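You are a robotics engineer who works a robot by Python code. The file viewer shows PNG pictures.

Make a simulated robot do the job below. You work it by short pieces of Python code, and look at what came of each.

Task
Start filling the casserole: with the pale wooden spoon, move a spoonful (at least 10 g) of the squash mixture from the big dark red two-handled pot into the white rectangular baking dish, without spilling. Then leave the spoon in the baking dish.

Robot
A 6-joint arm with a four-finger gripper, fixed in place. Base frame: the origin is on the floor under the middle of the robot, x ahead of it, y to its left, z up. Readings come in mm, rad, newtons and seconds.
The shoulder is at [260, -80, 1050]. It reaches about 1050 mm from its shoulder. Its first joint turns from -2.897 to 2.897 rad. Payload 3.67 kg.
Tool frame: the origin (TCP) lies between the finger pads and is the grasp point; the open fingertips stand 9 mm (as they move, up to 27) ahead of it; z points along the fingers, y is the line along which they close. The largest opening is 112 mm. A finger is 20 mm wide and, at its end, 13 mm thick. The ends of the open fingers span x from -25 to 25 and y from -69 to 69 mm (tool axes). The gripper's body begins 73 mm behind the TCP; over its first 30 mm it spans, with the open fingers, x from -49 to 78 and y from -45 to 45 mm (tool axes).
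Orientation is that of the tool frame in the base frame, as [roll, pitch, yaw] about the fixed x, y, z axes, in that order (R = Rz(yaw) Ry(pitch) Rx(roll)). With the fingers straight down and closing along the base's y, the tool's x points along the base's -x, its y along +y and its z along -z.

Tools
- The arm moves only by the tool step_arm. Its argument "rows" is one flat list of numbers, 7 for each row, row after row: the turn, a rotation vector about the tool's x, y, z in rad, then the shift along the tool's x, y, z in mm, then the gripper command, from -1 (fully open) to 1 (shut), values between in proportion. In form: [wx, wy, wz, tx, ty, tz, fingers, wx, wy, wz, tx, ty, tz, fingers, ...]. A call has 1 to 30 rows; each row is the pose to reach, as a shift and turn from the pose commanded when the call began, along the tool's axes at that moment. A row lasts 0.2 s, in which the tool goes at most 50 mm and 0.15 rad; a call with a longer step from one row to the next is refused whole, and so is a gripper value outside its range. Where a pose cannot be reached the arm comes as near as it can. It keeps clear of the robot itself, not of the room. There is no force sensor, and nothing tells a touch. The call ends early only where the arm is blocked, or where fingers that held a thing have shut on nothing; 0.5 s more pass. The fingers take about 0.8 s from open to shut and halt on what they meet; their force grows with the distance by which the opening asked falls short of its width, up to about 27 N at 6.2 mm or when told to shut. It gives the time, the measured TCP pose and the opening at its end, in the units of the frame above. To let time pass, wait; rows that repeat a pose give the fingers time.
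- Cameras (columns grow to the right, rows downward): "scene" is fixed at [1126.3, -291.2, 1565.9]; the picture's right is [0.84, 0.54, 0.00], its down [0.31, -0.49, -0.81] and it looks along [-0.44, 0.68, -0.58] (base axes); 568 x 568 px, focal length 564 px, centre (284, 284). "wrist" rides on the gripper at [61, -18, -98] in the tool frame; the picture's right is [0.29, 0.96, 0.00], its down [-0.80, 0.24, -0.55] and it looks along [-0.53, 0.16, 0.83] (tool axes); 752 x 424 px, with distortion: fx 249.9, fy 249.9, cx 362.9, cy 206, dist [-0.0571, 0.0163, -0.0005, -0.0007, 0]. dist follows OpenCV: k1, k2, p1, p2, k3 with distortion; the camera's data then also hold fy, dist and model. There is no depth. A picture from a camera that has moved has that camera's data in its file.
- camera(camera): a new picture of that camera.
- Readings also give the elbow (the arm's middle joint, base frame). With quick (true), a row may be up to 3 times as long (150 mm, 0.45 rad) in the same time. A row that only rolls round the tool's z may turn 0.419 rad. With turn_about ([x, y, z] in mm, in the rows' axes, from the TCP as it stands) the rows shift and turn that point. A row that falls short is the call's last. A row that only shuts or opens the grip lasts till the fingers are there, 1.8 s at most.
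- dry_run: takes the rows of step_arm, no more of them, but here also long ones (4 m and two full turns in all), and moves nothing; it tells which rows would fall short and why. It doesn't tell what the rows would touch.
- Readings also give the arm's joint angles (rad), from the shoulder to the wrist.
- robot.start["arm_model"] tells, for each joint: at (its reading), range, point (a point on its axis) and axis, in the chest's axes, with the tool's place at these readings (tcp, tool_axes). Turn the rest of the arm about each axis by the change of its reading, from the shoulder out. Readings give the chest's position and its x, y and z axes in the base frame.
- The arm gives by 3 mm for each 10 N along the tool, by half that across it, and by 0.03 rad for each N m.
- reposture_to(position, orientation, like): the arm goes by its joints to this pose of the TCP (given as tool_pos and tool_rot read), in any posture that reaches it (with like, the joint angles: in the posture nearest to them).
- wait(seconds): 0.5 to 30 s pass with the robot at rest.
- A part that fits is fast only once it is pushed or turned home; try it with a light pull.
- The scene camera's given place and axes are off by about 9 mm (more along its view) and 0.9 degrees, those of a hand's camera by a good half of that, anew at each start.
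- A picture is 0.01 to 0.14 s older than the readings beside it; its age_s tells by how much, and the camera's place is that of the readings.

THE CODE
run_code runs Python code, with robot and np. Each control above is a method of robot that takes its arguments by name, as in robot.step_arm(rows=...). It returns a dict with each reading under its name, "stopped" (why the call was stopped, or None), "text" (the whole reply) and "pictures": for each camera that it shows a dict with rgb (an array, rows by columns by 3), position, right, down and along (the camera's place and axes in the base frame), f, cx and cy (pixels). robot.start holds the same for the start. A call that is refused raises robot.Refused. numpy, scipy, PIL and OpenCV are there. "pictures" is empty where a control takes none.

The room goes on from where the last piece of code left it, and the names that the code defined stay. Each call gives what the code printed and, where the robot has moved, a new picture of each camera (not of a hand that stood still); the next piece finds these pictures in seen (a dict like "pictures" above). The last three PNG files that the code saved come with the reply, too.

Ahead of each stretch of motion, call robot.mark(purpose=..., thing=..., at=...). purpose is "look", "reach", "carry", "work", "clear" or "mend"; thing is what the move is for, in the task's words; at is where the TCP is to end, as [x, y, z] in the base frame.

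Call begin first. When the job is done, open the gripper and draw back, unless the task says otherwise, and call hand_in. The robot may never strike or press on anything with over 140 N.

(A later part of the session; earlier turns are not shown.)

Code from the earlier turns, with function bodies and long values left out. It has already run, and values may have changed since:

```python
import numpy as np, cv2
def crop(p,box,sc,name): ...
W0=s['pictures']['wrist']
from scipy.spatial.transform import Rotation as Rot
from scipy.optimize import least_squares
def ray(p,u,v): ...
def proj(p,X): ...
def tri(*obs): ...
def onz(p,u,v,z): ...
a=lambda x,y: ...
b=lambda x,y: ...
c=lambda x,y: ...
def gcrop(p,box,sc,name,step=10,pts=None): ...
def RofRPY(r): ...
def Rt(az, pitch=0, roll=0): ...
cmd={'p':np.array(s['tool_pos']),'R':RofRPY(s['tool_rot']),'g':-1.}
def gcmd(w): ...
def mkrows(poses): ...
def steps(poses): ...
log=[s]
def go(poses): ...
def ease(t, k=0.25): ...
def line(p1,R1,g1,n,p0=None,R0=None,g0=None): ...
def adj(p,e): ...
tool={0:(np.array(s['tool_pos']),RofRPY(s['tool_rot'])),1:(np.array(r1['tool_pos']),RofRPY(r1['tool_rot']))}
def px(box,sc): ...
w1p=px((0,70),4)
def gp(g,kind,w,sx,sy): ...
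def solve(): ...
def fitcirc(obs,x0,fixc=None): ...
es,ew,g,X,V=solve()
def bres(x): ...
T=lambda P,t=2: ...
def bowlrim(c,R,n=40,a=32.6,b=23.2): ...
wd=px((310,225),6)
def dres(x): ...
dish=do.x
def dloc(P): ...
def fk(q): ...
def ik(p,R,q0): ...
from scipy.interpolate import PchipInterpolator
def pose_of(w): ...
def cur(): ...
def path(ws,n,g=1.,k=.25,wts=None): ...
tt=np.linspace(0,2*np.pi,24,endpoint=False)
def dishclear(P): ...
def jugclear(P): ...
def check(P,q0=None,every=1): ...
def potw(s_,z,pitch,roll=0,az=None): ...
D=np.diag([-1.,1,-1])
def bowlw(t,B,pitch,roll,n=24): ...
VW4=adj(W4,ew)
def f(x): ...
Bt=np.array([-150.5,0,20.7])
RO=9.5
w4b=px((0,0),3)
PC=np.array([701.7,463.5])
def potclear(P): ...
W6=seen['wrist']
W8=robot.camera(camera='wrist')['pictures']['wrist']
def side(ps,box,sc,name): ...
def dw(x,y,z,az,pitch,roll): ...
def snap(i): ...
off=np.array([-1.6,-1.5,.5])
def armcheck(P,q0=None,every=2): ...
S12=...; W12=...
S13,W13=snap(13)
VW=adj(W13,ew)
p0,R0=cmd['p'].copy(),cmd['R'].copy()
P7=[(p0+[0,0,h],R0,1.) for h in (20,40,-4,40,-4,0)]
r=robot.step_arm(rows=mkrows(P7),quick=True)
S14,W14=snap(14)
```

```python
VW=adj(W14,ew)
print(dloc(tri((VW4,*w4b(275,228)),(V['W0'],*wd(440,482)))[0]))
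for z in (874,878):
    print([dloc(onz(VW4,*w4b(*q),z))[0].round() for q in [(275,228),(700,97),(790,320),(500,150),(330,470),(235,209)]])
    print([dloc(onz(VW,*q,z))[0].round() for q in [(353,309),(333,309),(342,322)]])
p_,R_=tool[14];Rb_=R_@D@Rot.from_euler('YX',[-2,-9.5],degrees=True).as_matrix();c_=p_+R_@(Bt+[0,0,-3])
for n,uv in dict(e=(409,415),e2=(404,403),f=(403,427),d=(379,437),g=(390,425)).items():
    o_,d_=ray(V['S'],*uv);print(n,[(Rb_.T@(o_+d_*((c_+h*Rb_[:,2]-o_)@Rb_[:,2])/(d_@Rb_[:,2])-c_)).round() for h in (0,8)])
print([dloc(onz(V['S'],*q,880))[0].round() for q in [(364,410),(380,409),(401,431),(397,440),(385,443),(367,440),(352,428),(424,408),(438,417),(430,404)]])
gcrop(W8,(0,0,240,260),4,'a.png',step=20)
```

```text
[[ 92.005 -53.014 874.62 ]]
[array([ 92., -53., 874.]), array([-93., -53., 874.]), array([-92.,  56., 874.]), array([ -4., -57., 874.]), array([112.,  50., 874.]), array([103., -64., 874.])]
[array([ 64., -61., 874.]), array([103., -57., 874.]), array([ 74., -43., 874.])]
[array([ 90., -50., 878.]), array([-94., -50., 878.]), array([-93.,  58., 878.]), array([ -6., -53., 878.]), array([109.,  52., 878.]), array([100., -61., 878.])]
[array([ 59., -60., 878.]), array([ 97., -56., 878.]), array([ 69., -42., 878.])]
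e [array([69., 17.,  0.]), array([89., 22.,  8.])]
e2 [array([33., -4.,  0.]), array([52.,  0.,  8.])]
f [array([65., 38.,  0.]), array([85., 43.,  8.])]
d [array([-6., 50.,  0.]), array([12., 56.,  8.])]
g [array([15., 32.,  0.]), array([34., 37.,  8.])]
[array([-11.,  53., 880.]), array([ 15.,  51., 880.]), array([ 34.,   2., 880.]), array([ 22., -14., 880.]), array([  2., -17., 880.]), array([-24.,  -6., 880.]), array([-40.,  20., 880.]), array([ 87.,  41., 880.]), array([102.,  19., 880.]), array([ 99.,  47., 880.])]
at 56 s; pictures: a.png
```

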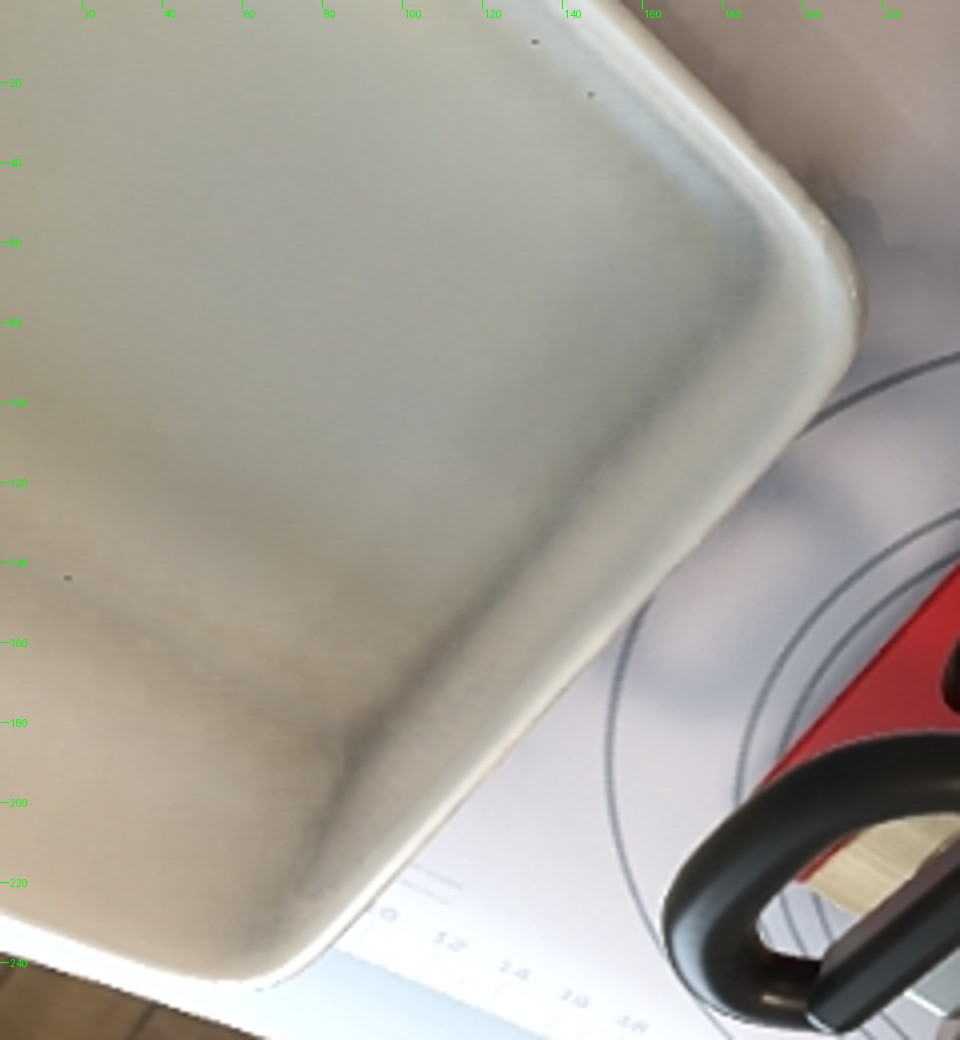

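```python
Bt=np.array([-150.5,0,17.7])
SP=np.r_[[[x,-3.5-(x-58)*.017,25.3+(x-58)*.053,5.7] for x in np.linspace(-115,58,40)],[[Bt[0]+32.6*k*np.cos(t),Bt[1]+23.2*k*np.sin(t),Bt[2]+9*(1-k*k)**.75+1.1*k*np.cos(t)+3.8*k*np.sin(t),.5] for t in tt for k in (1,.85,.7,.5)]]
def dishclear(P):
    q=dloc(P);best=np.full(len(P),1e9)
    for z,hx,hy in [(875+65*f,105+f*23,66+f*23) for f in np.linspace(0,1,22)]+[(940,131,92),(939,133.6,95)]:
        rc=15;e=np.abs(q[:,:2])-[hx-rc,hy-rc];sd=np.linalg.norm(np.maximum(e,0),axis=1)+np.minimum(e.max(1),0)-rc
        best=np.minimum(best,np.hypot(sd,q[:,2]-z))
    return np.minimum(best,np.where(sd<0,q[:,2]-875,1e9))
w0=cur()
P8=path([w0,dw(28,-14,940,60,28,-40),dw(48,-23,920,48,22,4),dw(53,-25,889,46.5,20.3,RO)],24,wts=[1,1,1.5])
print(steps(P8));check(P8,every=2);m=armcheck(P8,every=4)
p,R,_=P8[-1];c_=dishclear(p+off+SP[:,:3]@R.T)-SP[:,3];print(c_[:40].min(),c_[40:].min())
d=robot.dry_run(rows=mkrows(P8));print(d['text'])
if m>25 and 'every row' in d['text'] and c_.min()>0 and steps(P8)[1]<.15:
    robot.mark(purpose='carry',thing='pale wooden spoon into the baking dish',at=[float(x) for x in (P8[-1][0]+off)])
    r=go(P8);S15,W15=snap(15)
    gcrop(S15,(280,340,500,490),5,'a.png',step=20);gcrop(W15,(280,270,390,350),8,'b.png')
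```

```text
(np.float64(11.695594760206538), 0.12800039979791009)
0 [965. 271. 946.] tcp [ 910.  159. 1033.] [-0.56  0.68  0.    2.07 -2.19  1.3   0.65] 4e-26 pot 193 59 dish 44 27 jug 51
2 [966. 271. 946.] tcp [ 909.  160. 1033.] [-0.59  0.68  0.    2.04 -2.08  1.26  0.6 ] 6e-26 pot 196 53 dish 44 32 jug 51
4 [969. 272. 946.] tcp [ 909.  162. 1032.] [-0.63  0.67  0.    1.97 -1.87  1.19  0.49] 7e-26 pot 199 50 dish 44 42 jug 51
6 [973. 273. 944.] tcp [ 909.  165. 1030.] [-0.68  0.68  0.    1.84 -1.55  1.13  0.3 ] 8e-27 pot 202 67 dish 43 59 jug 51
8 [978. 274. 943.] tcp [ 909.  168. 1027.] [-0.7   0.71  0.    1.66 -1.22  1.15  0.09] 6e-26 pot 202 91 dish 43 60 jug 48
10 [982. 276. 941.] tcp [ 910.  171. 1023.] [-0.69  0.77  0.    1.45 -0.93  1.24 -0.1 ] 2e-26 pot 201 105 dish 43 59 jug 45
12 [987. 277. 938.] tcp [ 911.  174. 1020.] [-0.66  0.84  0.    1.21 -0.67  1.39 -0.25] 2e-26 pot 201 128 dish 43 58 jug 46
14 [993. 279. 935.] tcp [ 913.  177. 1014.] [-0.61  0.95  0.    0.91 -0.44  1.59 -0.34] 3e-26 pot 201 156 dish 43 53 jug 49
16 [998. 280. 929.] tcp [ 914.  180. 1006.] [-0.55  1.09  0.    0.6  -0.24  1.81 -0.37] 4e-26 pot 203 174 dish 39 45 jug 48
18 [1004.  282.  921.] tcp [916. 183. 994.] [-0.5   1.27  0.    0.21 -0.08  2.03 -0.35] 1e+00 pot 206 188 dish 33 39 jug 38
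20 [1007.  283.  904.] tcp [918. 184. 975.] [-0.48  1.3   0.    0.2   0.    2.03 -0.32] 5e+00 pot 208 194 dish 16 22 jug 23
22 [1009.  284.  891.] tcp [919. 184. 959.] [-0.47  1.32  0.    0.19  0.04  2.02 -0.31] 3e+00 pot 210 196 dish 3 13 jug 6
23 [1010.  284.  889.] tcp [919. 184. 958.] [-0.46  1.32  0.    0.19  0.04  2.01 -0.31] 2e+00 pot 210 197 dish 1 13 jug 4
0 [ 687.  238. 1041.] [ 34.  86. 224.  68.]
4 [ 705.  273. 1079.] [ 45. 100. 223.  98.]
8 [ 769.  316. 1147.] [ 42. 130. 212. 160.]
12 [ 859.  317. 1201.] [109. 175. 190. 224.]
16 [ 955.  270. 1221.] [187. 209. 156. 261.]
20 [ 994.  223. 1194.] [189. 167. 112. 222.]
23 [1000.  215. 1176.] [186. 148.  93. 203.]
2.8404593911077294 1.2709139535423901
would fall short: row 20, 21, 22 (row 20: joint 5 at its end (1 is at the shoulder); short by 7.0 mm and 0.035 rad; no clear posture reaches the last pose from here; it does with the tool turned by [0.175, -0.192, -0.035] rad about the base axes)
at 56 s; pictures: scene, wrist
```

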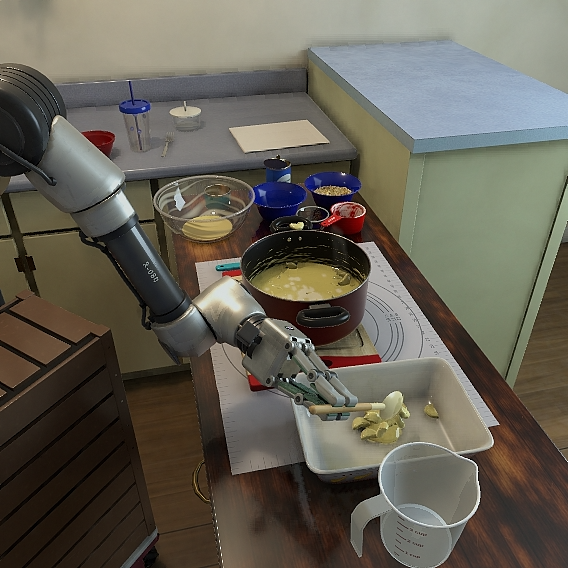

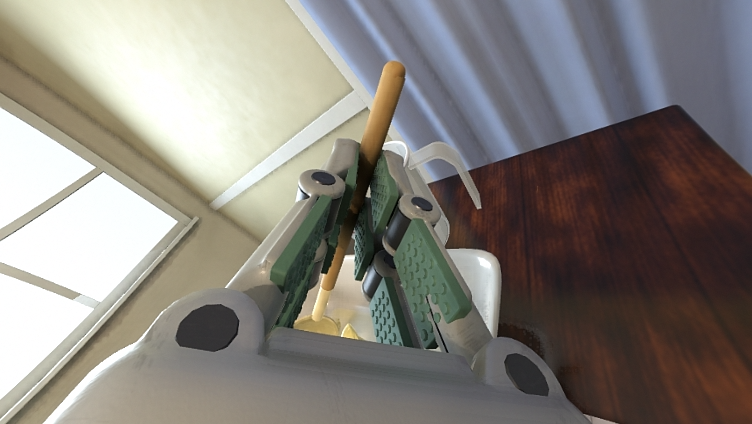

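```python
qq=[-.5,1.,0,.8,0,1.7,-.5]
for x,y,azl,ro in [(48,0,16,0),(48,0,16,-5),(48,5,19,0),(45,-8,12,0),(45,-8,12,-6),(48,-22,-15,0)]:
    for pt in (20.3,):
        p,R=pose_of(dw(x,y,889,dish[3]+azl,pt,ro));c_=dishclear(p+SP[:,:3]@R.T)-SP[:,3]
        print((x,y,azl,ro),round(c_[:40].min(),1),round(c_[40:].min(),1),dloc(p+R@[63,-3.5,25.5]));check([(p-off,R,1)],qq)
```

```text
(48, 0, 16, 0) 3.6 0.8 [[-146.119  -59.304  955.755]]
0 [989. 300. 889.] tcp [917. 186. 958.] [-0.53  1.09  0.    0.69 -0.16  1.68 -0.46] 2e-26 pot 185 167 dish 1 9 jug 34
(48, 0, 16, -5) 4.0 0.3 [[-145.824  -59.912  956.069]]
0 [989. 300. 889.] tcp [915. 187. 958.] [-0.56  1.04  0.    0.82 -0.23  1.57 -0.43] 4e-26 pot 186 157 dish 0 8 jug 43
(48, 5, 19, 0) 4.7 0.8 [[-142.749  -64.382  955.755]]
0 [986. 303. 889.] tcp [919. 186. 958.] [-0.53  1.09  0.    0.69 -0.17  1.67 -0.51] 4e-26 pot 181 165 dish 1 11 jug 37
(45, -8, 12, 0) 1.9 0.8 [[-152.783  -53.618  955.755]]
0 [992. 292. 889.] tcp [912. 183. 958.] [-0.53  1.08  0.    0.71 -0.14  1.68 -0.4 ] 3e-26 pot 192 170 dish 1 5 jug 29
(45, -8, 12, -6) 2.3 0.2 [[-152.479  -54.368  956.138]]
0 [992. 292. 889.] tcp [910. 184. 958.] [-0.56  1.02  0.    0.85 -0.23  1.56 -0.36] 1e-26 pot 192 159 dish 0 4 jug 40
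(48, -22, -15, 0) 3.0 0.8 [[-148.936   27.145  955.755]]
0 [1004.  283.  889.] tcp [883. 223. 958.] [-0.54  1.09  0.    0.66  0.03  1.74  0.08] 1e-26 pot 172 139 dish 1 9 jug 43
at 56 s; pictures: none, as the robot has not moved
```

```python
w0=cur();azf=dish[3]+16
P8=path([w0,dw(26,-6,940,66,28,-45),dw(44,0,920,59,22,-8),dw(50,2,889.5,azf,19.6,-3)],22,wts=[1,1,1.7])
print(steps(P8));check(P8,every=3);m=armcheck(P8,every=5)
p,R,_=P8[-1];c_=dishclear(p+off+SP[:,:3]@R.T)-SP[:,3];print(c_[:40].min(),c_[40:].min())
Fo=np.array([[x,y,z] for x in(-25,25) for y,z in[(-29,26.6),(26,26.6),(-38,-22),(35,-22)]]);fo=dishclear(p+off+Fo@R.T);print(fo)
d=robot.dry_run(rows=mkrows(P8));print(d['text'])
if m>25 and 'every row' in d['text'] and c_.min()>0 and steps(P8)[1]<.15 and fo.min()>4:
    robot.mark(purpose='carry',thing='pale wooden spoon into the baking dish',at=[float(x) for x in (P8[-1][0]+off)])
    r=go(P8);S15,W15=snap(15)
    gcrop(S15,(280,340,500,490),5,'a.png',step=20);gcrop(W15,(280,270,390,350),8,'b.png')
```

```text
(np.float64(10.87539529850489), 0.12375840244672832)
0 [965. 271. 946.] tcp [ 910.  159. 1033.] [-0.56  0.68  0.    2.07 -2.19  1.3   0.65] 5e-26 pot 193 60 dish 44 27 jug 51
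3 [967. 272. 946.] tcp [ 910.  161. 1032.] [-0.6   0.67  0.    2.02 -2.    1.21  0.56] 1e-26 pot 197 53 dish 44 37 jug 50
6 [972. 275. 944.] tcp [ 912.  164. 1028.] [-0.66  0.66  0.    1.85 -1.56  1.09  0.3 ] 4e-26 pot 198 73 dish 43 58 jug 49
9 [976. 280. 940.] tcp [ 913.  169. 1022.] [-0.68  0.71  0.    1.6  -1.09  1.11 -0.02] 9e-27 pot 195 100 dish 42 58 jug 42
12 [981. 286. 935.] tcp [ 915.  175. 1014.] [-0.65  0.82  0.    1.25 -0.66  1.31 -0.31] 3e-26 pot 190 128 dish 41 56 jug 44
15 [985. 295. 925.] tcp [916. 182. 999.] [-0.59  0.97  0.    0.89 -0.35  1.56 -0.44] 6e-26 pot 185 155 dish 34 43 jug 50
18 [988. 300. 903.] tcp [916. 187. 972.] [-0.55  1.04  0.    0.78 -0.22  1.62 -0.45] 3e-26 pot 184 160 dish 14 18 jug 46
21 [989. 302. 890.] tcp [916. 188. 957.] [-0.55  1.05  0.    0.78 -0.19  1.59 -0.44] 6e-26 pot 184 160 dish 1 9 jug 41
0 [ 687.  238. 1041.] [ 34.  86. 224.  68.]
5 [ 719.  281. 1100.] [ 45. 105. 219. 116.]
10 [ 807.  310. 1178.] [ 76. 154. 200. 195.]
15 [ 920.  284. 1213.] [160. 194. 159. 249.]
20 [ 947.  262. 1181.] [162. 164. 112. 216.]
21 [ 948.  262. 1179.] [162. 163. 111. 214.]
2.7656374266348243 1.2365711772602026
[22.677 44.915 41.494 71.706 16.018  7.857 49.841 48.775]
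every row is in reach
t: 60.5
tool_pos: [915.8, 191.0, 958.2]
tool_rot: [-3.09, -0.338, -2.137]
width: 10.8
joint angles: [-0.552, 1.038, 0.0, 0.796, -0.194, 1.59, -0.438]
elbow: [587.3, 121.3, 1229.3]
joints allow a turn about the tool's z of: [3.316, -2.443]
chest position: [262.2, 0.1, 1048.3]
chest axes: [[1.0, 0.0, -0.0019], [0.0, 1.0, -0.0007], [0.0019, 0.0007, 1.0]]
stopped None err [-1.316  1.082  2.063] [ 0.004 -0.002  0.002]
at 61 s; pictures: scene, wrist, a.png, b.png
```

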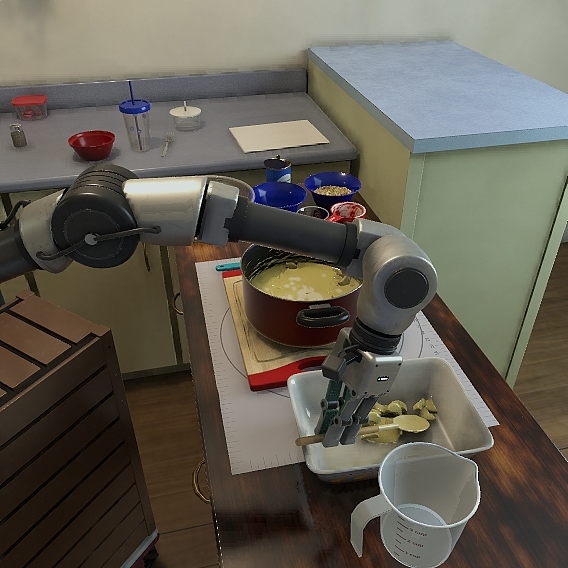

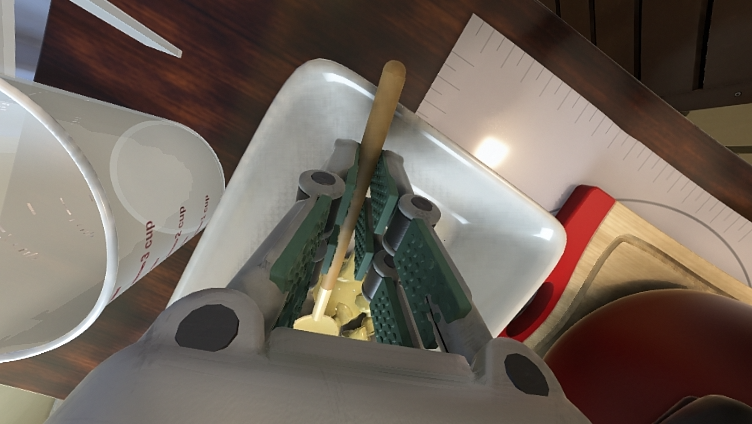

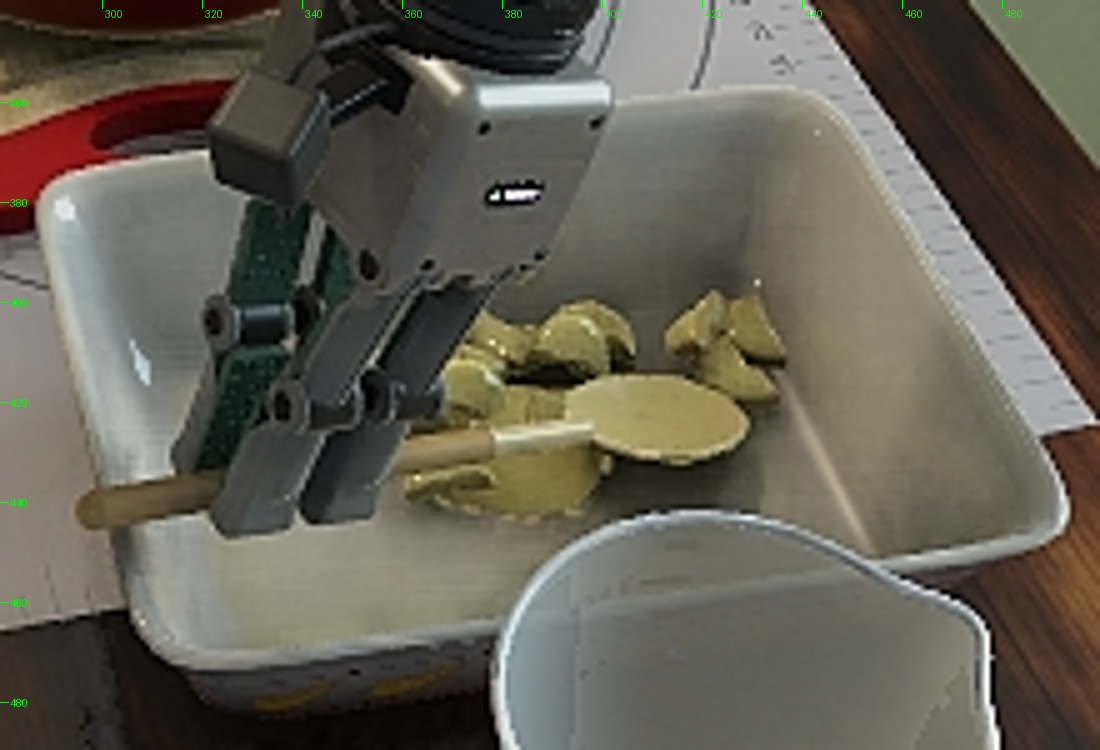

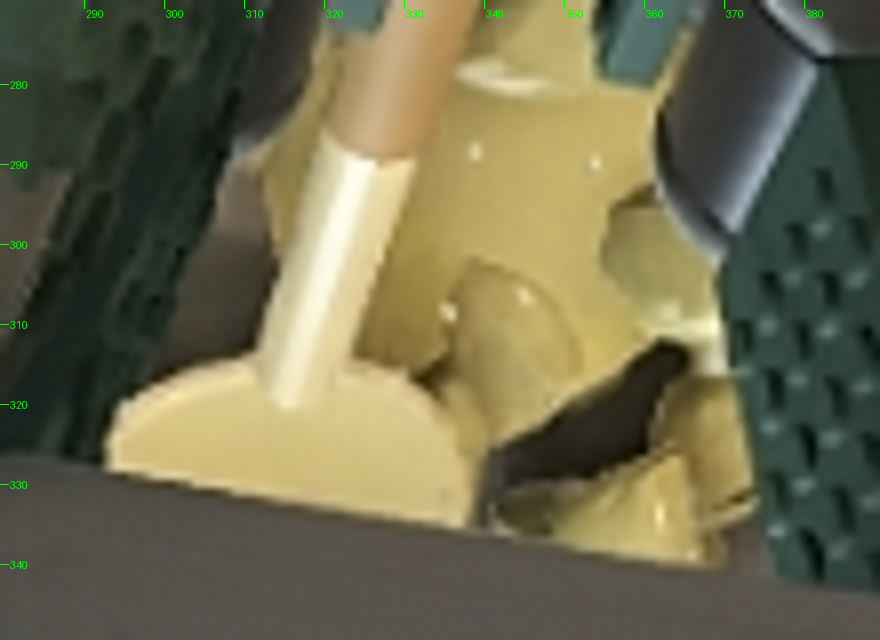

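```python
p0,R0=cmd['p']+[0,0,-3.],cmd['R'].copy()
go([(p0,R0,1.)])
pu=p0-R0[:,2]*25+[-8,5,70]
robot.mark(purpose='clear',thing='pale wooden spoon',at=[float(x) for x in pu+off])
P9=[(p0,R0,gcmd(27))]+line(pu,Rt(azf,11,0),gcmd(27),7,p0=p0,R0=R0,g0=gcmd(27))
check(P9,every=2)
r=go(P9);S16,W16=snap(16)
gcrop(S16,(280,340,500,490),5,'a.png',step=20);gcrop(W16,(260,150,420,350),5,'b.png')
```

```text
t: 64.5
tool_pos: [915.9, 188.9, 955.2]
tool_rot: [-3.09, -0.342, -2.139]
width: 10.8
joint angles: [-0.552, 1.044, 0.0, 0.798, -0.195, 1.587, -0.436]
elbow: [589.1, 123.9, 1230.3]
joints allow a turn about the tool's z of: [3.316, -2.443]
chest position: [262.1, 0.1, 1048.4]
chest axes: [[1.0, 0.0, -0.0018], [0.0, 1.0, -0.0007], [0.0018, 0.0007, 1.0]]
stopped None err [-1.216 -1.018  2.063] [ 0.     0.001 -0.   ]
0 [989. 302. 886.] tcp [916. 188. 954.] [-0.55  1.05  0.    0.79 -0.19  1.59 -0.44] 2e-26 pot 184 160 dish -2 8 jug 40
2 [989. 307. 911.] tcp [915. 191. 974.] [-0.54  1.02  0.    0.79 -0.17  1.6  -0.45] 9e-26 pot 182 160 dish 18 20 jug 48
4 [989. 315. 955.] tcp [ 913.  196. 1009.] [-0.54  0.97  0.    0.77 -0.13  1.62 -0.46] 7e-26 pot 178 167 dish 39 52 jug 60
6 [989. 322. 995.] tcp [ 911.  200. 1042.] [-0.53  0.94  0.    0.74 -0.09  1.64 -0.47] 8e-26 pot 174 182 dish 60 83 jug 67
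7 [ 989.  323. 1001.] tcp [ 911.  201. 1047.] [-0.53  0.93  0.    0.73 -0.09  1.65 -0.47] 4e-26 pot 174 185 dish 65 88 jug 69
t: 66.9
tool_pos: [909.3, 201.6, 1047.1]
tool_rot: [-3.139, -0.194, -2.137]
width: 26.6
joint angles: [-0.538, 0.92, 0.0, 0.754, -0.091, 1.637, -0.466]
elbow: [570.6, 103.8, 1277.2]
joints allow a turn about the tool's z of: [3.316, -2.443]
chest position: [262.0, -0.0, 1048.4]
chest axes: [[1.0, 0.0, -0.0018], [0.0, 1.0, -0.0006], [0.0018, 0.0006, 1.0]]
stopped None err [-3.22  -1.081  0.444] [-0.003 -0.001  0.003]
at 67 s; pictures: scene, wrist, a.png, b.png
```

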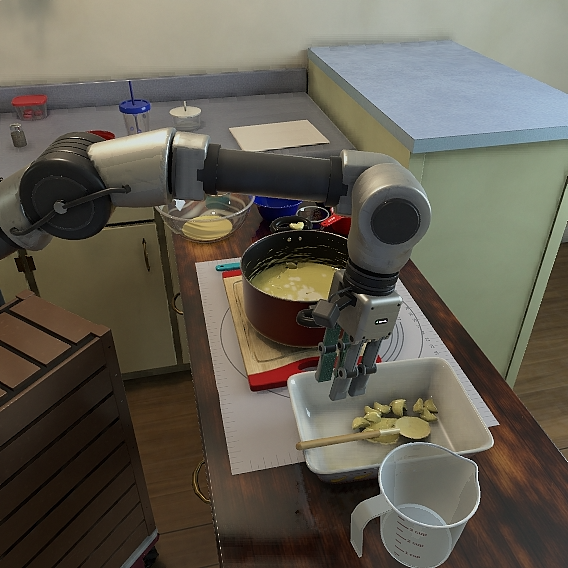

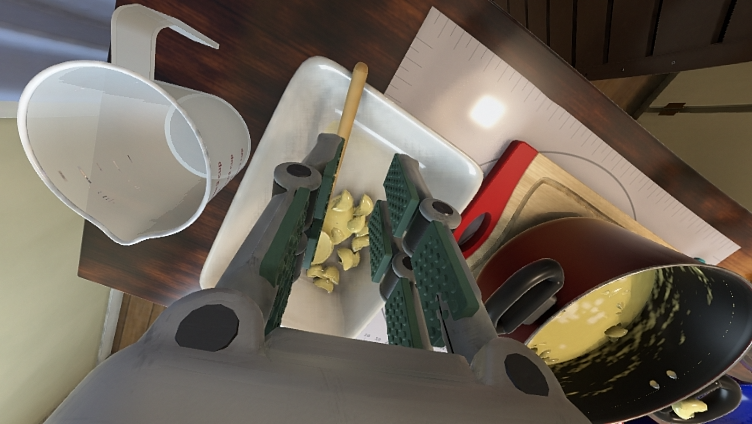

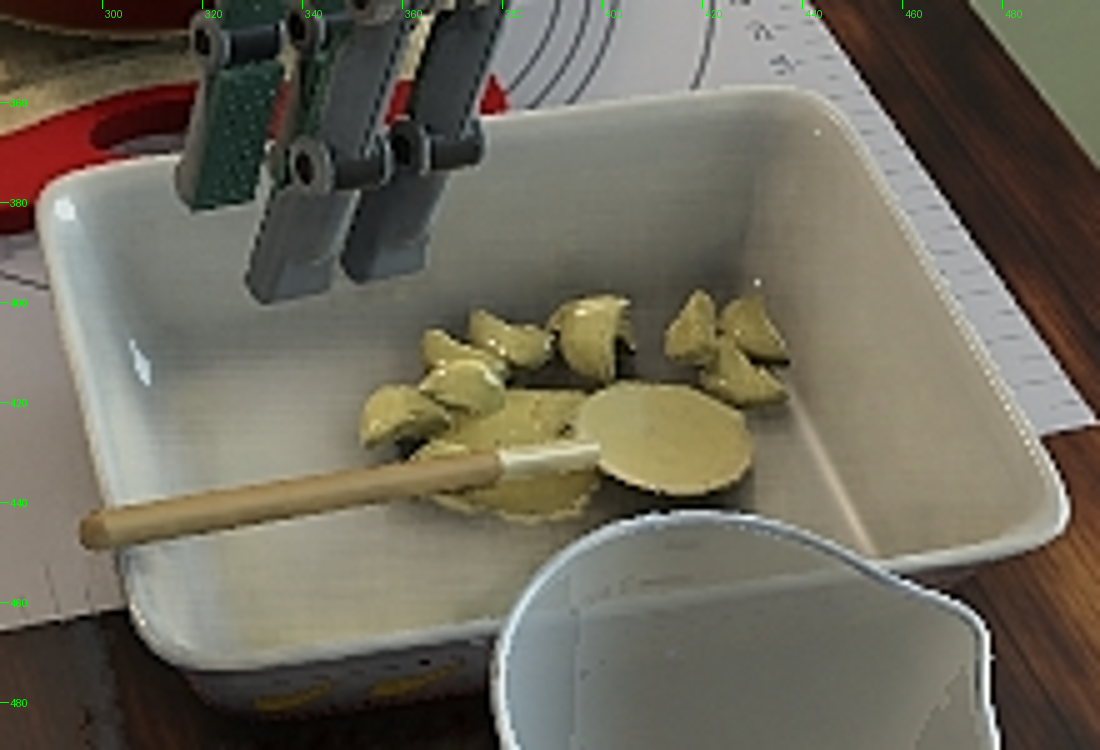

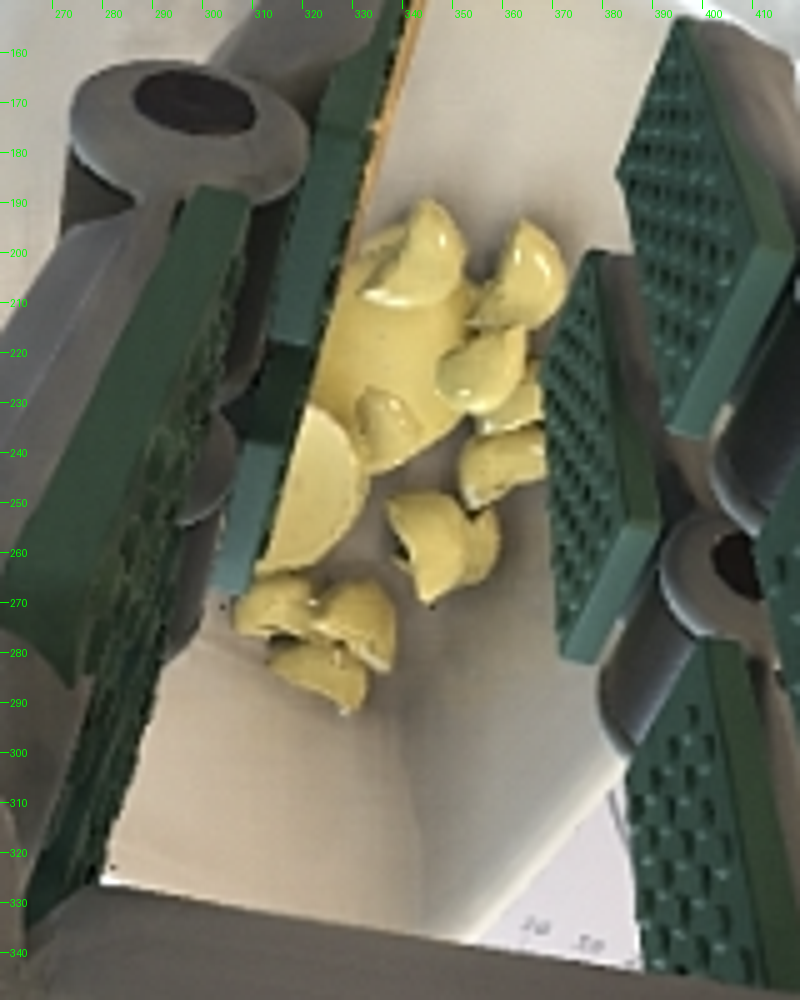

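```python
VW16=adj(W16,ew)
gcrop(W16,(630,350,752,424),9,'a.png')
L,e=tri((V['S'],296.3,225.3),(VW16,690,408));d=L[:2]-PC;print(L,e,np.linalg.norm(d),np.degrees(np.arctan2(d[1],d[0])))
gcrop(W0,(630,180,730,270),10,'b.png')
gcrop(W6,(130,0,350,140),5,'c.png')
```

```text
[ 624.843  561.38  1013.326] [0.4, 0.4] 124.44861736007137 128.13972750936253
at 67 s; pictures: a.png, b.png, c.png
```

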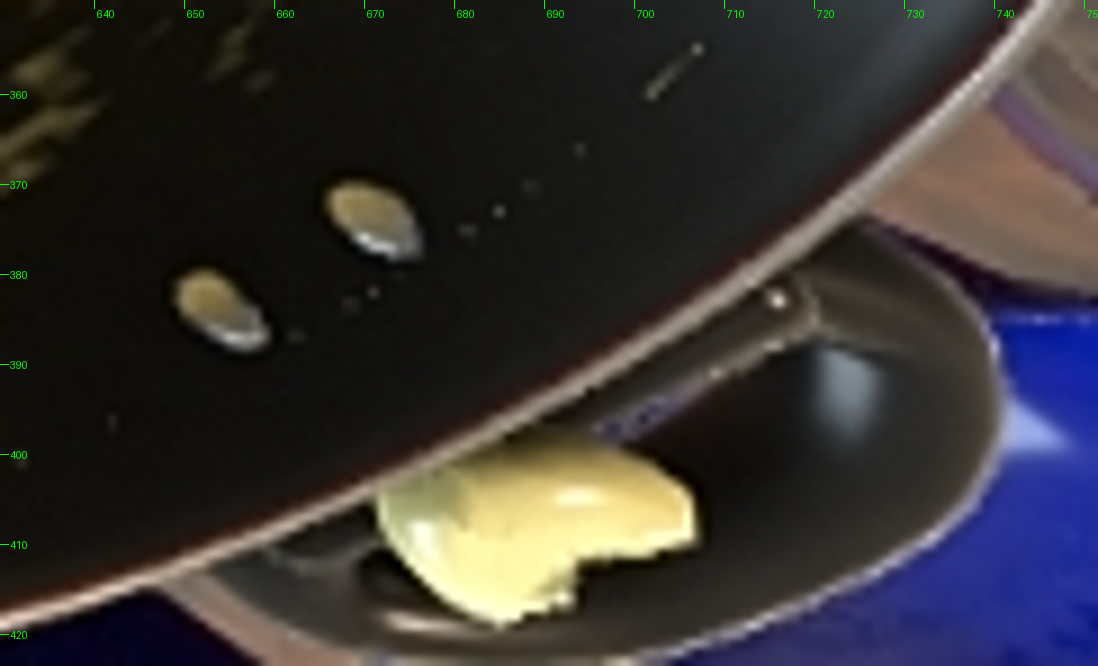

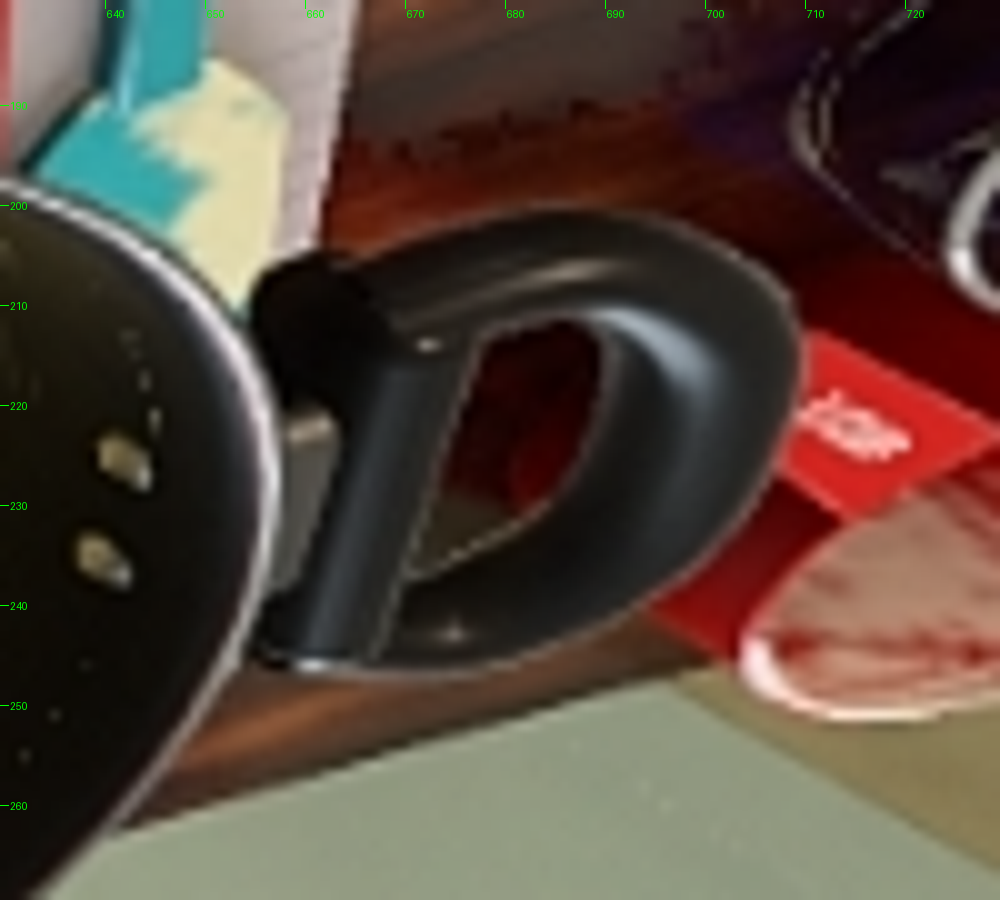

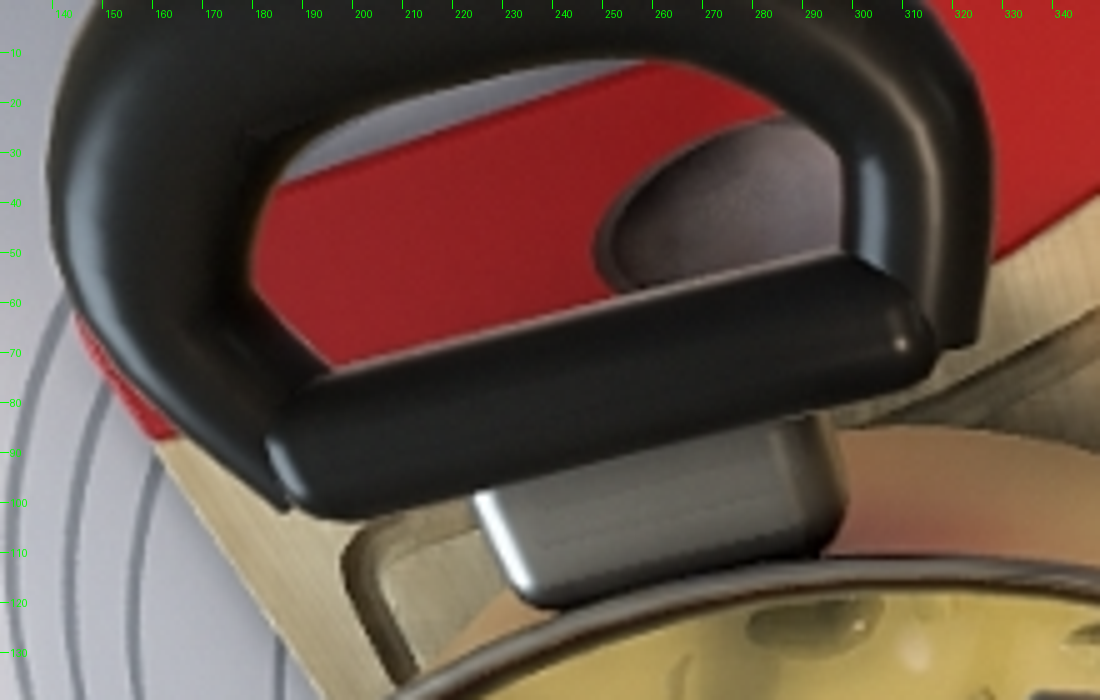

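```python
def tpath(ws,n,g0,g1,k=.25):
    ws=np.array(ws,float);d=[max(np.linalg.norm(b[:3]-a[:3]),250*Rot.from_matrix(Rt(*a[3:]).T@Rt(*b[3:])).magnitude()) for a,b in zip(ws,ws[1:])]
    t=np.r_[0,np.cumsum(d)];f=PchipInterpolator(t/t[-1],ws);out=[]
    for i in range(n):
        e=ease((i+1)/n,k);w=f(e);out.append((w[:3]-off,Rt(*w[3:]),g0+(g1-g0)*e))
    return out
def tcur(): return np.r_[cmd['p']+off,cur()[3:]]
off=np.array([-2,-.6,.8])
P10=tpath([tcur(),[840,290,1075,53,7,0],[622,562,1080,39,0,0]],16,cmd['g'],gcmd(45))
print(steps(P10));check(P10,every=3)
d=robot.dry_run(rows=mkrows(P10));print(d['text'])
if 'every row' in d['text']:
    robot.mark(purpose='mend',thing='stray piece of squash on the pot handle',at=[622,562,1035])
    r=go(P10);S17,W17=snap(17)
    gcrop(W17,(270,60,470,260),5,'a.png');gcrop(S17,(250,160,350,260),10,'b.png')
```

```text
(np.float64(39.02829622535116), 0.03316581523780277)
0 [ 986.  327. 1003.] tcp [ 908.  206. 1049.] [-0.54  0.93  0.    0.74 -0.08  1.64 -0.46] 8e-27 pot 169 181 dish 67 90 jug 74
3 [ 949.  380. 1031.] tcp [ 864.  261. 1070.] [-0.63  0.84  0.    0.85 -0.04  1.59 -0.32] 1e-26 pot 117 119 dish 81 101 jug 143
6 [ 888.  463. 1046.] tcp [ 792.  350. 1077.] [-0.78  0.76  0.    0.95 -0.01  1.51 -0.09] 4e-26 pot 47 42 dish 127 124 jug 252
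9 [ 825.  546. 1055.] tcp [ 720.  440. 1079.] [-0.94  0.76  0.    0.95  0.01  1.47  0.15] 2e-26 pot 42 77 dish 210 203 jug 363
12 [ 764.  626. 1061.] tcp [ 650.  527. 1080.] [-1.09  0.84  0.    0.81  0.    1.51  0.38] 6e-26 pot 48 49 dish 302 304 jug 468
15 [ 739.  657. 1062.] tcp [ 622.  562. 1080.] [-1.15  0.9   0.    0.69  0.    1.55  0.47] 6e-26 pot 44 48 dish 339 344 jug 508
every row is in reach
t: 72.0
tool_pos: [624.6, 561.2, 1080.6]
tool_rot: [-3.141, -0.004, -2.46]
width: 44.7
joint angles: [-1.148, 0.894, 0.0, 0.693, 0.002, 1.557, 0.469]
elbow: [405.5, 246.1, 1286.0]
joints allow a turn about the tool's z of: [2.443, -3.491]
chest position: [262.8, 0.2, 1049.3]
chest axes: [[1.0, 0.0001, -0.0014], [-0.0001, 1.0, -0.0015], [0.0014, 0.0015, 1.0]]
stopped None err [ 0.6 -1.4  1.4] [-0.003  0.003  0.001]
at 72 s; pictures: scene, wrist, a.png, b.png
```

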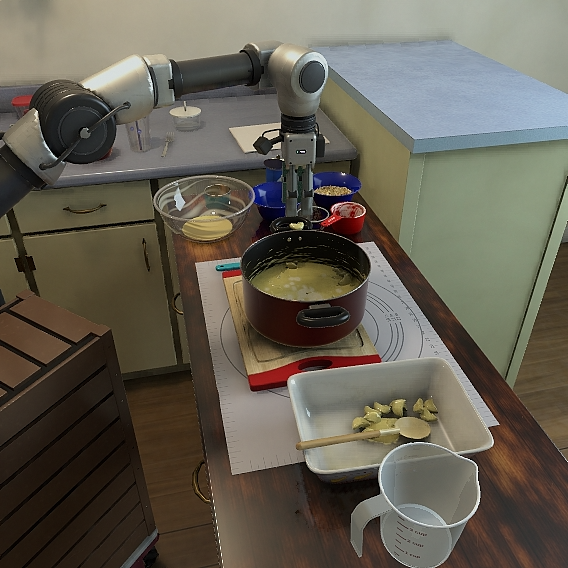

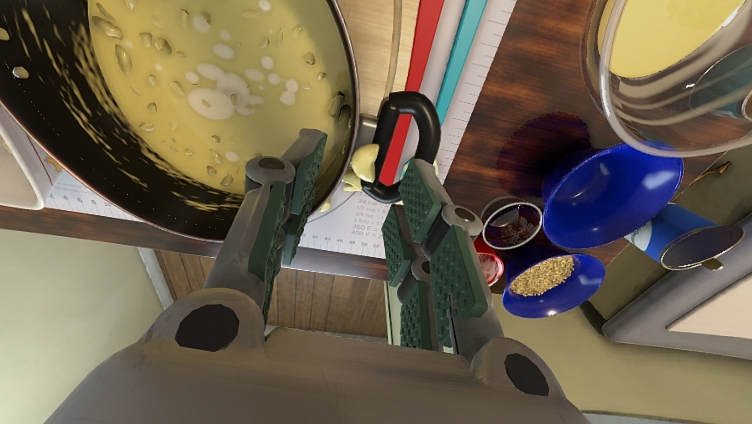

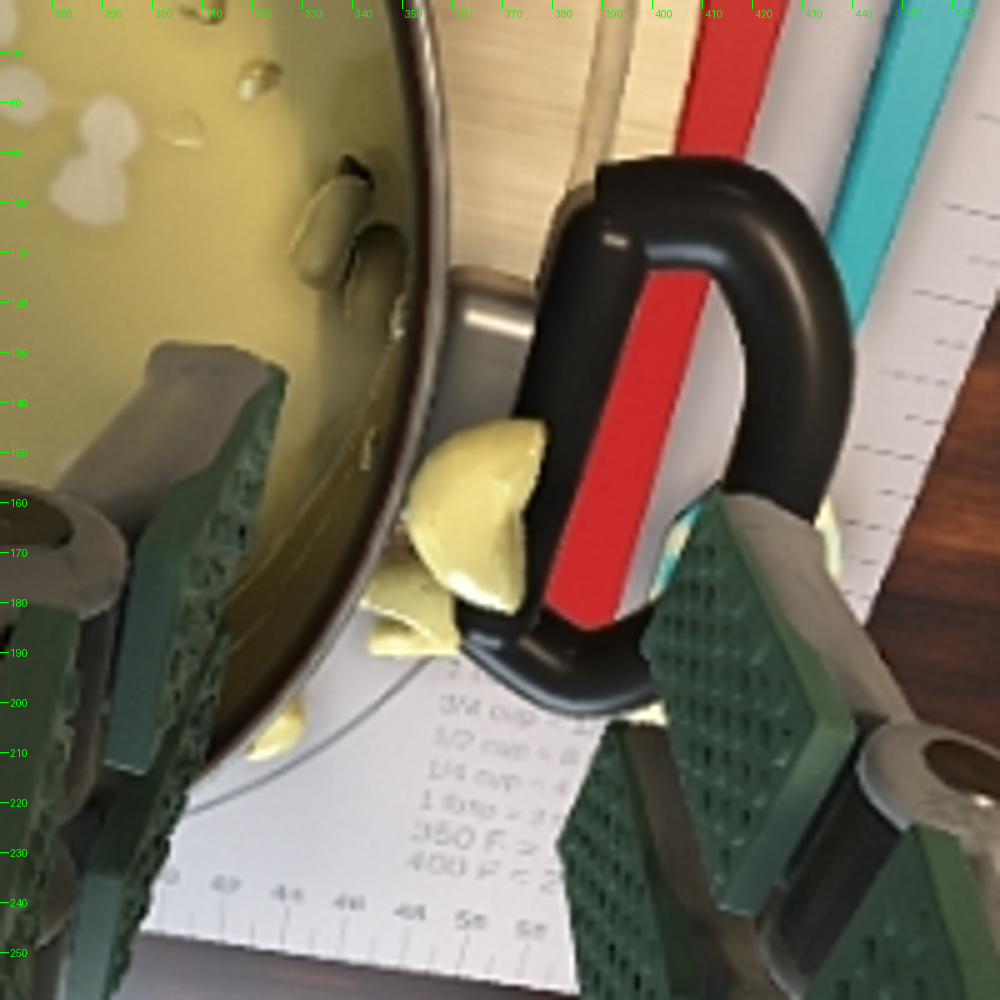

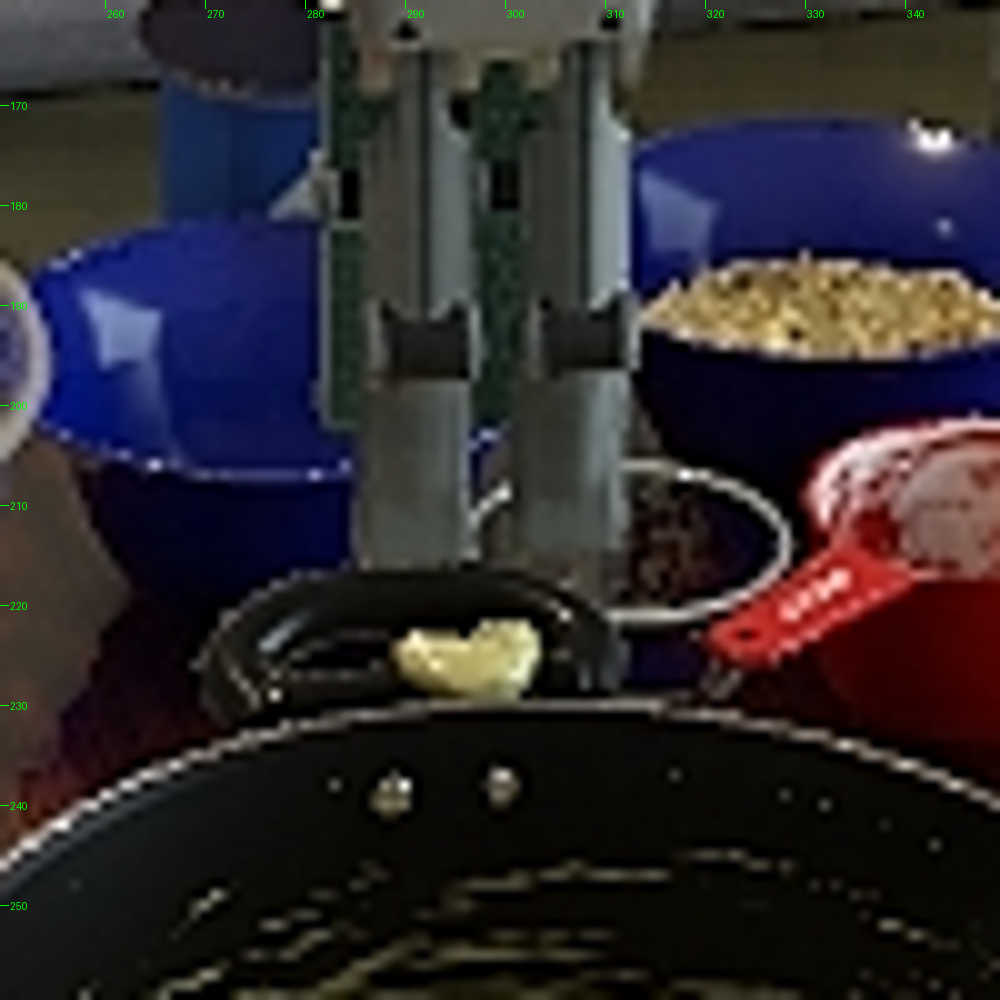

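```python
VW17=adj(W17,ew);w17=px((270,60),5);s17=px((262,205),16);w16=px((630,350),9)
def pol(P): d=P[:2]-PC;return np.array([np.linalg.norm(d),np.degrees(np.arctan2(d[1],d[0])),P[2]]).round(1)
for n,o_ in dict(c=[(VW17,*w17(478,512)),(V['S'],*s17(560,335)),(VW16,*w16(530,525))],tipL=[(VW17,*w17(540,425)),(V['S'],*s17(440,315)),(VW16,*w16(697,535))],tipR=[(VW17,*w17(512,610)),(V['S'],*s17(640,272)),(VW16,*w16(505,625))]).items():
    P,e=tri(*o_);print(n,P,e,pol(P),tool[17][1].T@(P-tool[17][0]))
for q in [(410,595),(405,640),(278,728)]:
    for z in (876,888): P=onz(VW17,*w17(*q),z);print(q,P,pol(P))
for q in [(435,150),(425,380),(375,565),(280,690)]: print('rim',pol(onz(VW17,*w17(*q),1005)))
w0b=px((630,180),10)
for n,o_ in dict(barL=[(VW17,*w17(610,240)),(V['W0'],*w0b(400,350)),(V['S'],*s17(235,400))],barR=[(VW17,*w17(495,610)),(V['W0'],*w0b(320,640)),(V['S'],*s17(735,360))],loop=[(VW17,*w17(795,400)),(V['S'],*s17(400,245)),(V['W0'],*w0b(680,430))]).items():
    P,e=tri(*o_);print(n,P,e,pol(P),tool[17][1].T@(P-tool[17][0]))
gcrop(W17,(305,130,395,220),11,'a.png')
gcrop(W8,(130,200,280,310),6,'b.png')
```

```text
c [ 621.631  567.693 1009.983] [0.2, 0.8, 0.7] [ 131.4  127.5 1010. ] [-2.068  6.955 70.605]
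tipL [ 608.268  561.93  1012.812] [1.7, 1.8, 3.0] [ 135.7  133.5 1012.8] [11.952 10.897 67.83 ]
tipR [ 625.342  582.097 1013.218] [0.1, 0.5, 0.5] [ 141.1  122.8 1013.2] [-14.011  15.8    67.317]
(410, 595) [681.295 625.056 876.   ] [162.8  97.2 876. ]
(410, 595) [677.343 620.392 888.   ] [158.8  98.8 888. ]
(405, 640) [690.486 635.417 876.   ] [172.3  93.7 876. ]
(405, 640) [686.167 630.339 888.   ] [167.6  95.3 888. ]
(278, 728) [737.416 638.037 876.   ] [178.2  78.4 876. ]
(278, 728) [731.22  632.854 888.   ] [171.9  80.1 888. ]
rim [ 119.8  148.7 1005. ]
rim [ 120.   134.5 1005. ]
rim [ 121.1  120.5 1005. ]
rim [ 118.9  107.5 1005. ]
barL [586.632 548.166 999.066] [0.8, 0.6, 1.2] [142.9 143.7 999.1] [37.37  13.848 81.676]
barR [632.995 589.771 997.907] [2.4, 1.1, 2.2] [143.8 118.6 997.9] [-24.851  16.947  82.584]
loop [ 582.67   583.879 1005.109] [7.1, 5.0, 3.1] [ 169.3  134.7 1005.1] [17.971 44.074 75.537]
at 72 s; pictures: a.png, b.png
```

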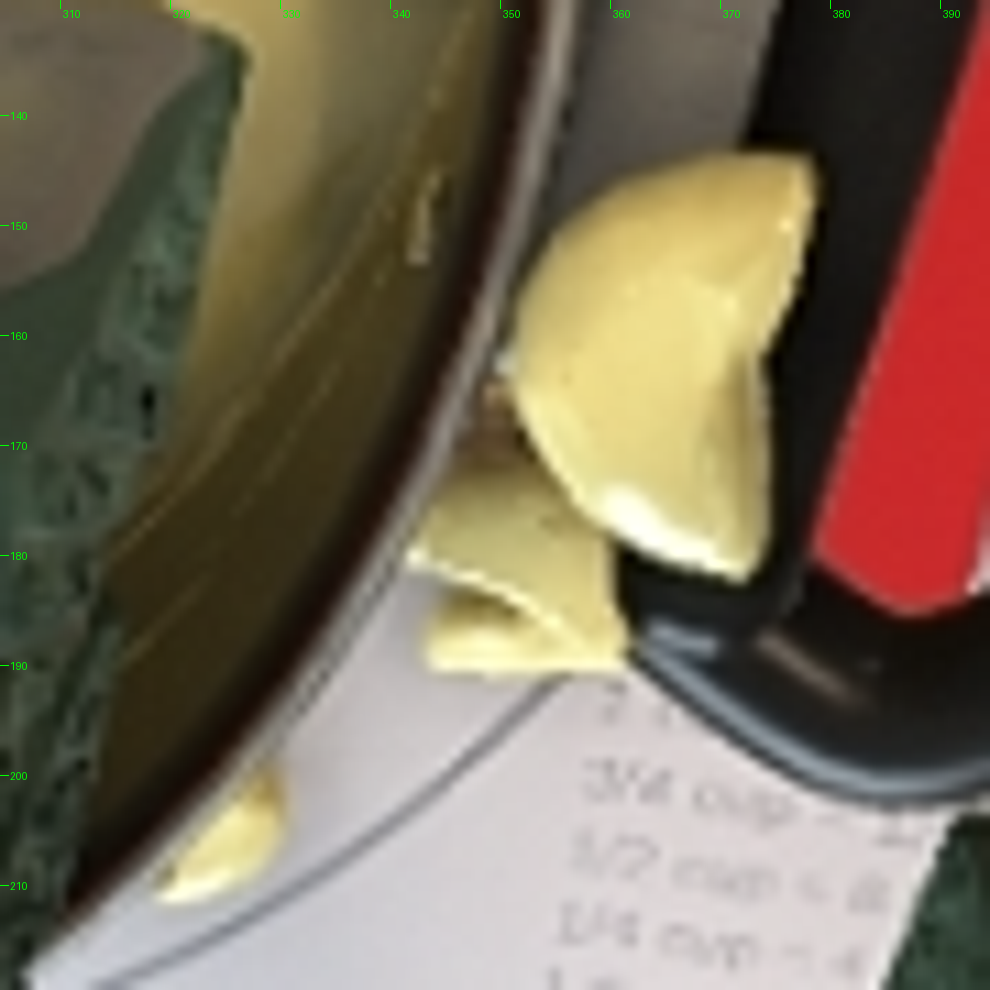

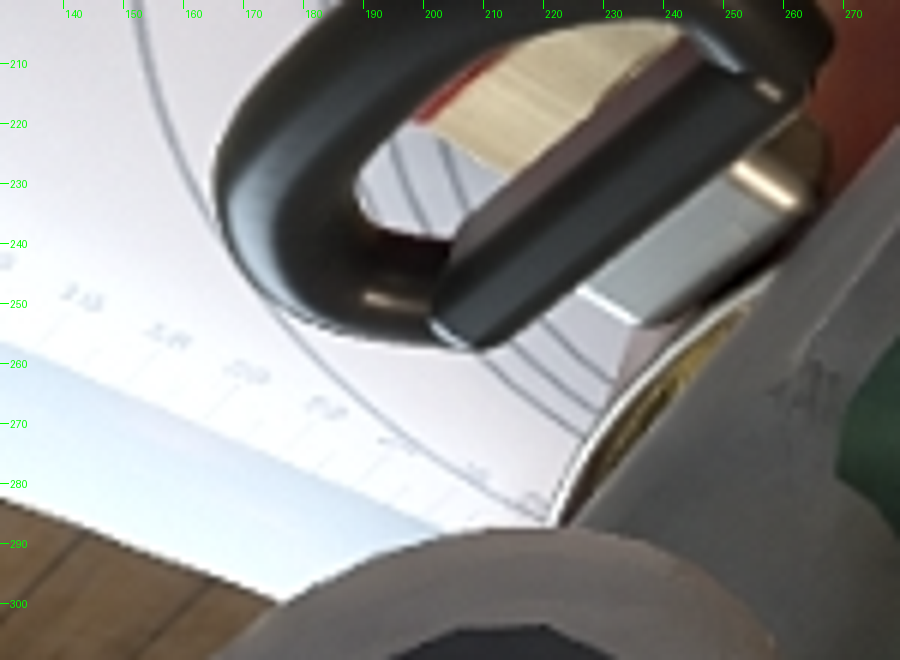

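```python
ha=np.radians(131.2);he=np.array([np.cos(ha),np.sin(ha),0]);hn=np.array([np.sin(ha),-np.cos(ha),0])
def loopcurve(x,n=200):
    r0,dr,w,z0,dz,R_,ex,sh=x;t=np.linspace(0,np.pi,n)
    a_=np.abs(np.sin(t))**ex;b_=np.sign(np.cos(t))*np.abs(np.cos(t))**ex
    return np.r_[PC,0]+np.outer(r0+dr*a_,he)+np.outer(w*b_+sh,hn)+np.outer(z0+dz*a_,[0,0,1])
sil=[(VW17,w17(*q)) for q in [(690,155),(780,180),(835,260),(853,380),(835,490),(590,716),(510,690),(680,268),(735,310),(745,400),(725,480),(590,630)]]+[(V['W0'],w0b(*q)) for q in [(450,220),(570,202),(700,232),(795,310),(770,480),(650,605),(480,672),(560,317),(603,370),(570,480),(470,555)]]+[(V['S'],s17(*q)) for q in [(125,340),(170,260),(260,205),(400,180),(560,175),(680,205),(770,260),(810,330)]]+[(VW16,w16(*q)) for q in [(960,295),(1003,420),(930,540),(780,610),(620,652),(300,645)]]
def lres(x):
    C=loopcurve(x);o_=[]
    for v,uv in sil:
        o,d=ray(v,*uv);o_.append(np.linalg.norm(np.cross(C-o,d),axis=1).min()-x[5])
    return np.r_[o_,(x[0]-139)/2]
lo=least_squares(lres,[139,30,31,998,3,7,.8,0],diff_step=None);print(lo.x,lo.fun.round(1))
LOOP=loopcurve(lo.x,30)
bs=[(VW17,w17(*q)) for q in [(538,310),(516,410),(640,290),(550,590)]]+[(V['W0'],w0b(*q)) for q in [(470,370),(410,570),(333,440),(295,590)]]+[(V['S'],s17(340,355)),(VW16,w16(700,385))]
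def bres2(x):
    o_=[]
    for v,uv in bs:
        o,d=ray(v,*uv);n=np.cross(d,hn);n/=np.linalg.norm(n);o_.append(abs((np.r_[PC,x[1]]+x[0]*he-o)@n)-x[2])
    return o_
bb=least_squares(bres2,[140,998,6]);print(bb.x,bb.fun.round(1))
for v,uv in [(VW17,w17(420,380)),(V['S'],s17(400,418)),(VW16,w16(640,335)),(V['W1'],w1p(450,1014))]:
    o,d=ray(v,*uv);print([pol(onz(v,*uv,z)) for z in (1004,1006)])
```

```text
[139.992  34.009  37.849 991.428  10.984   7.48    0.653   0.535] [-2.1  0.3 -1.  -1.1  0.6 -0.3 -1.4  0.9  0.6  0.7  0.  -0.5 -0.3  1.9  1.1  1.   1.4  0.4  0.8 -0.8 -0.3 -1.   0.1  0.4 -0.6 -0.9 -1.  -1.3 -1.9
 -0.3  0.2  1.2  0.2  0.8  0.7 -0.4  2.   0.5]
[140.065 999.662   5.352] [ 1.7  0.8  0.4  1.2  0.1  0.6 -0.9 -1.4 -1.8 -0.8]
[array([ 119.4,  134.3, 1004. ]), array([ 119.3,  134.6, 1006. ])]
[array([ 123.1,  137.5, 1004. ]), array([ 119.8,  137.9, 1006. ])]
[array([ 126.6,  139.7, 1004. ]), array([ 120.4,  140.4, 1006. ])]
[array([ 122. ,  138.9, 1004. ]), array([ 117.6,  140.1, 1006. ])]
at 72 s; pictures: none, as the robot has not moved
```

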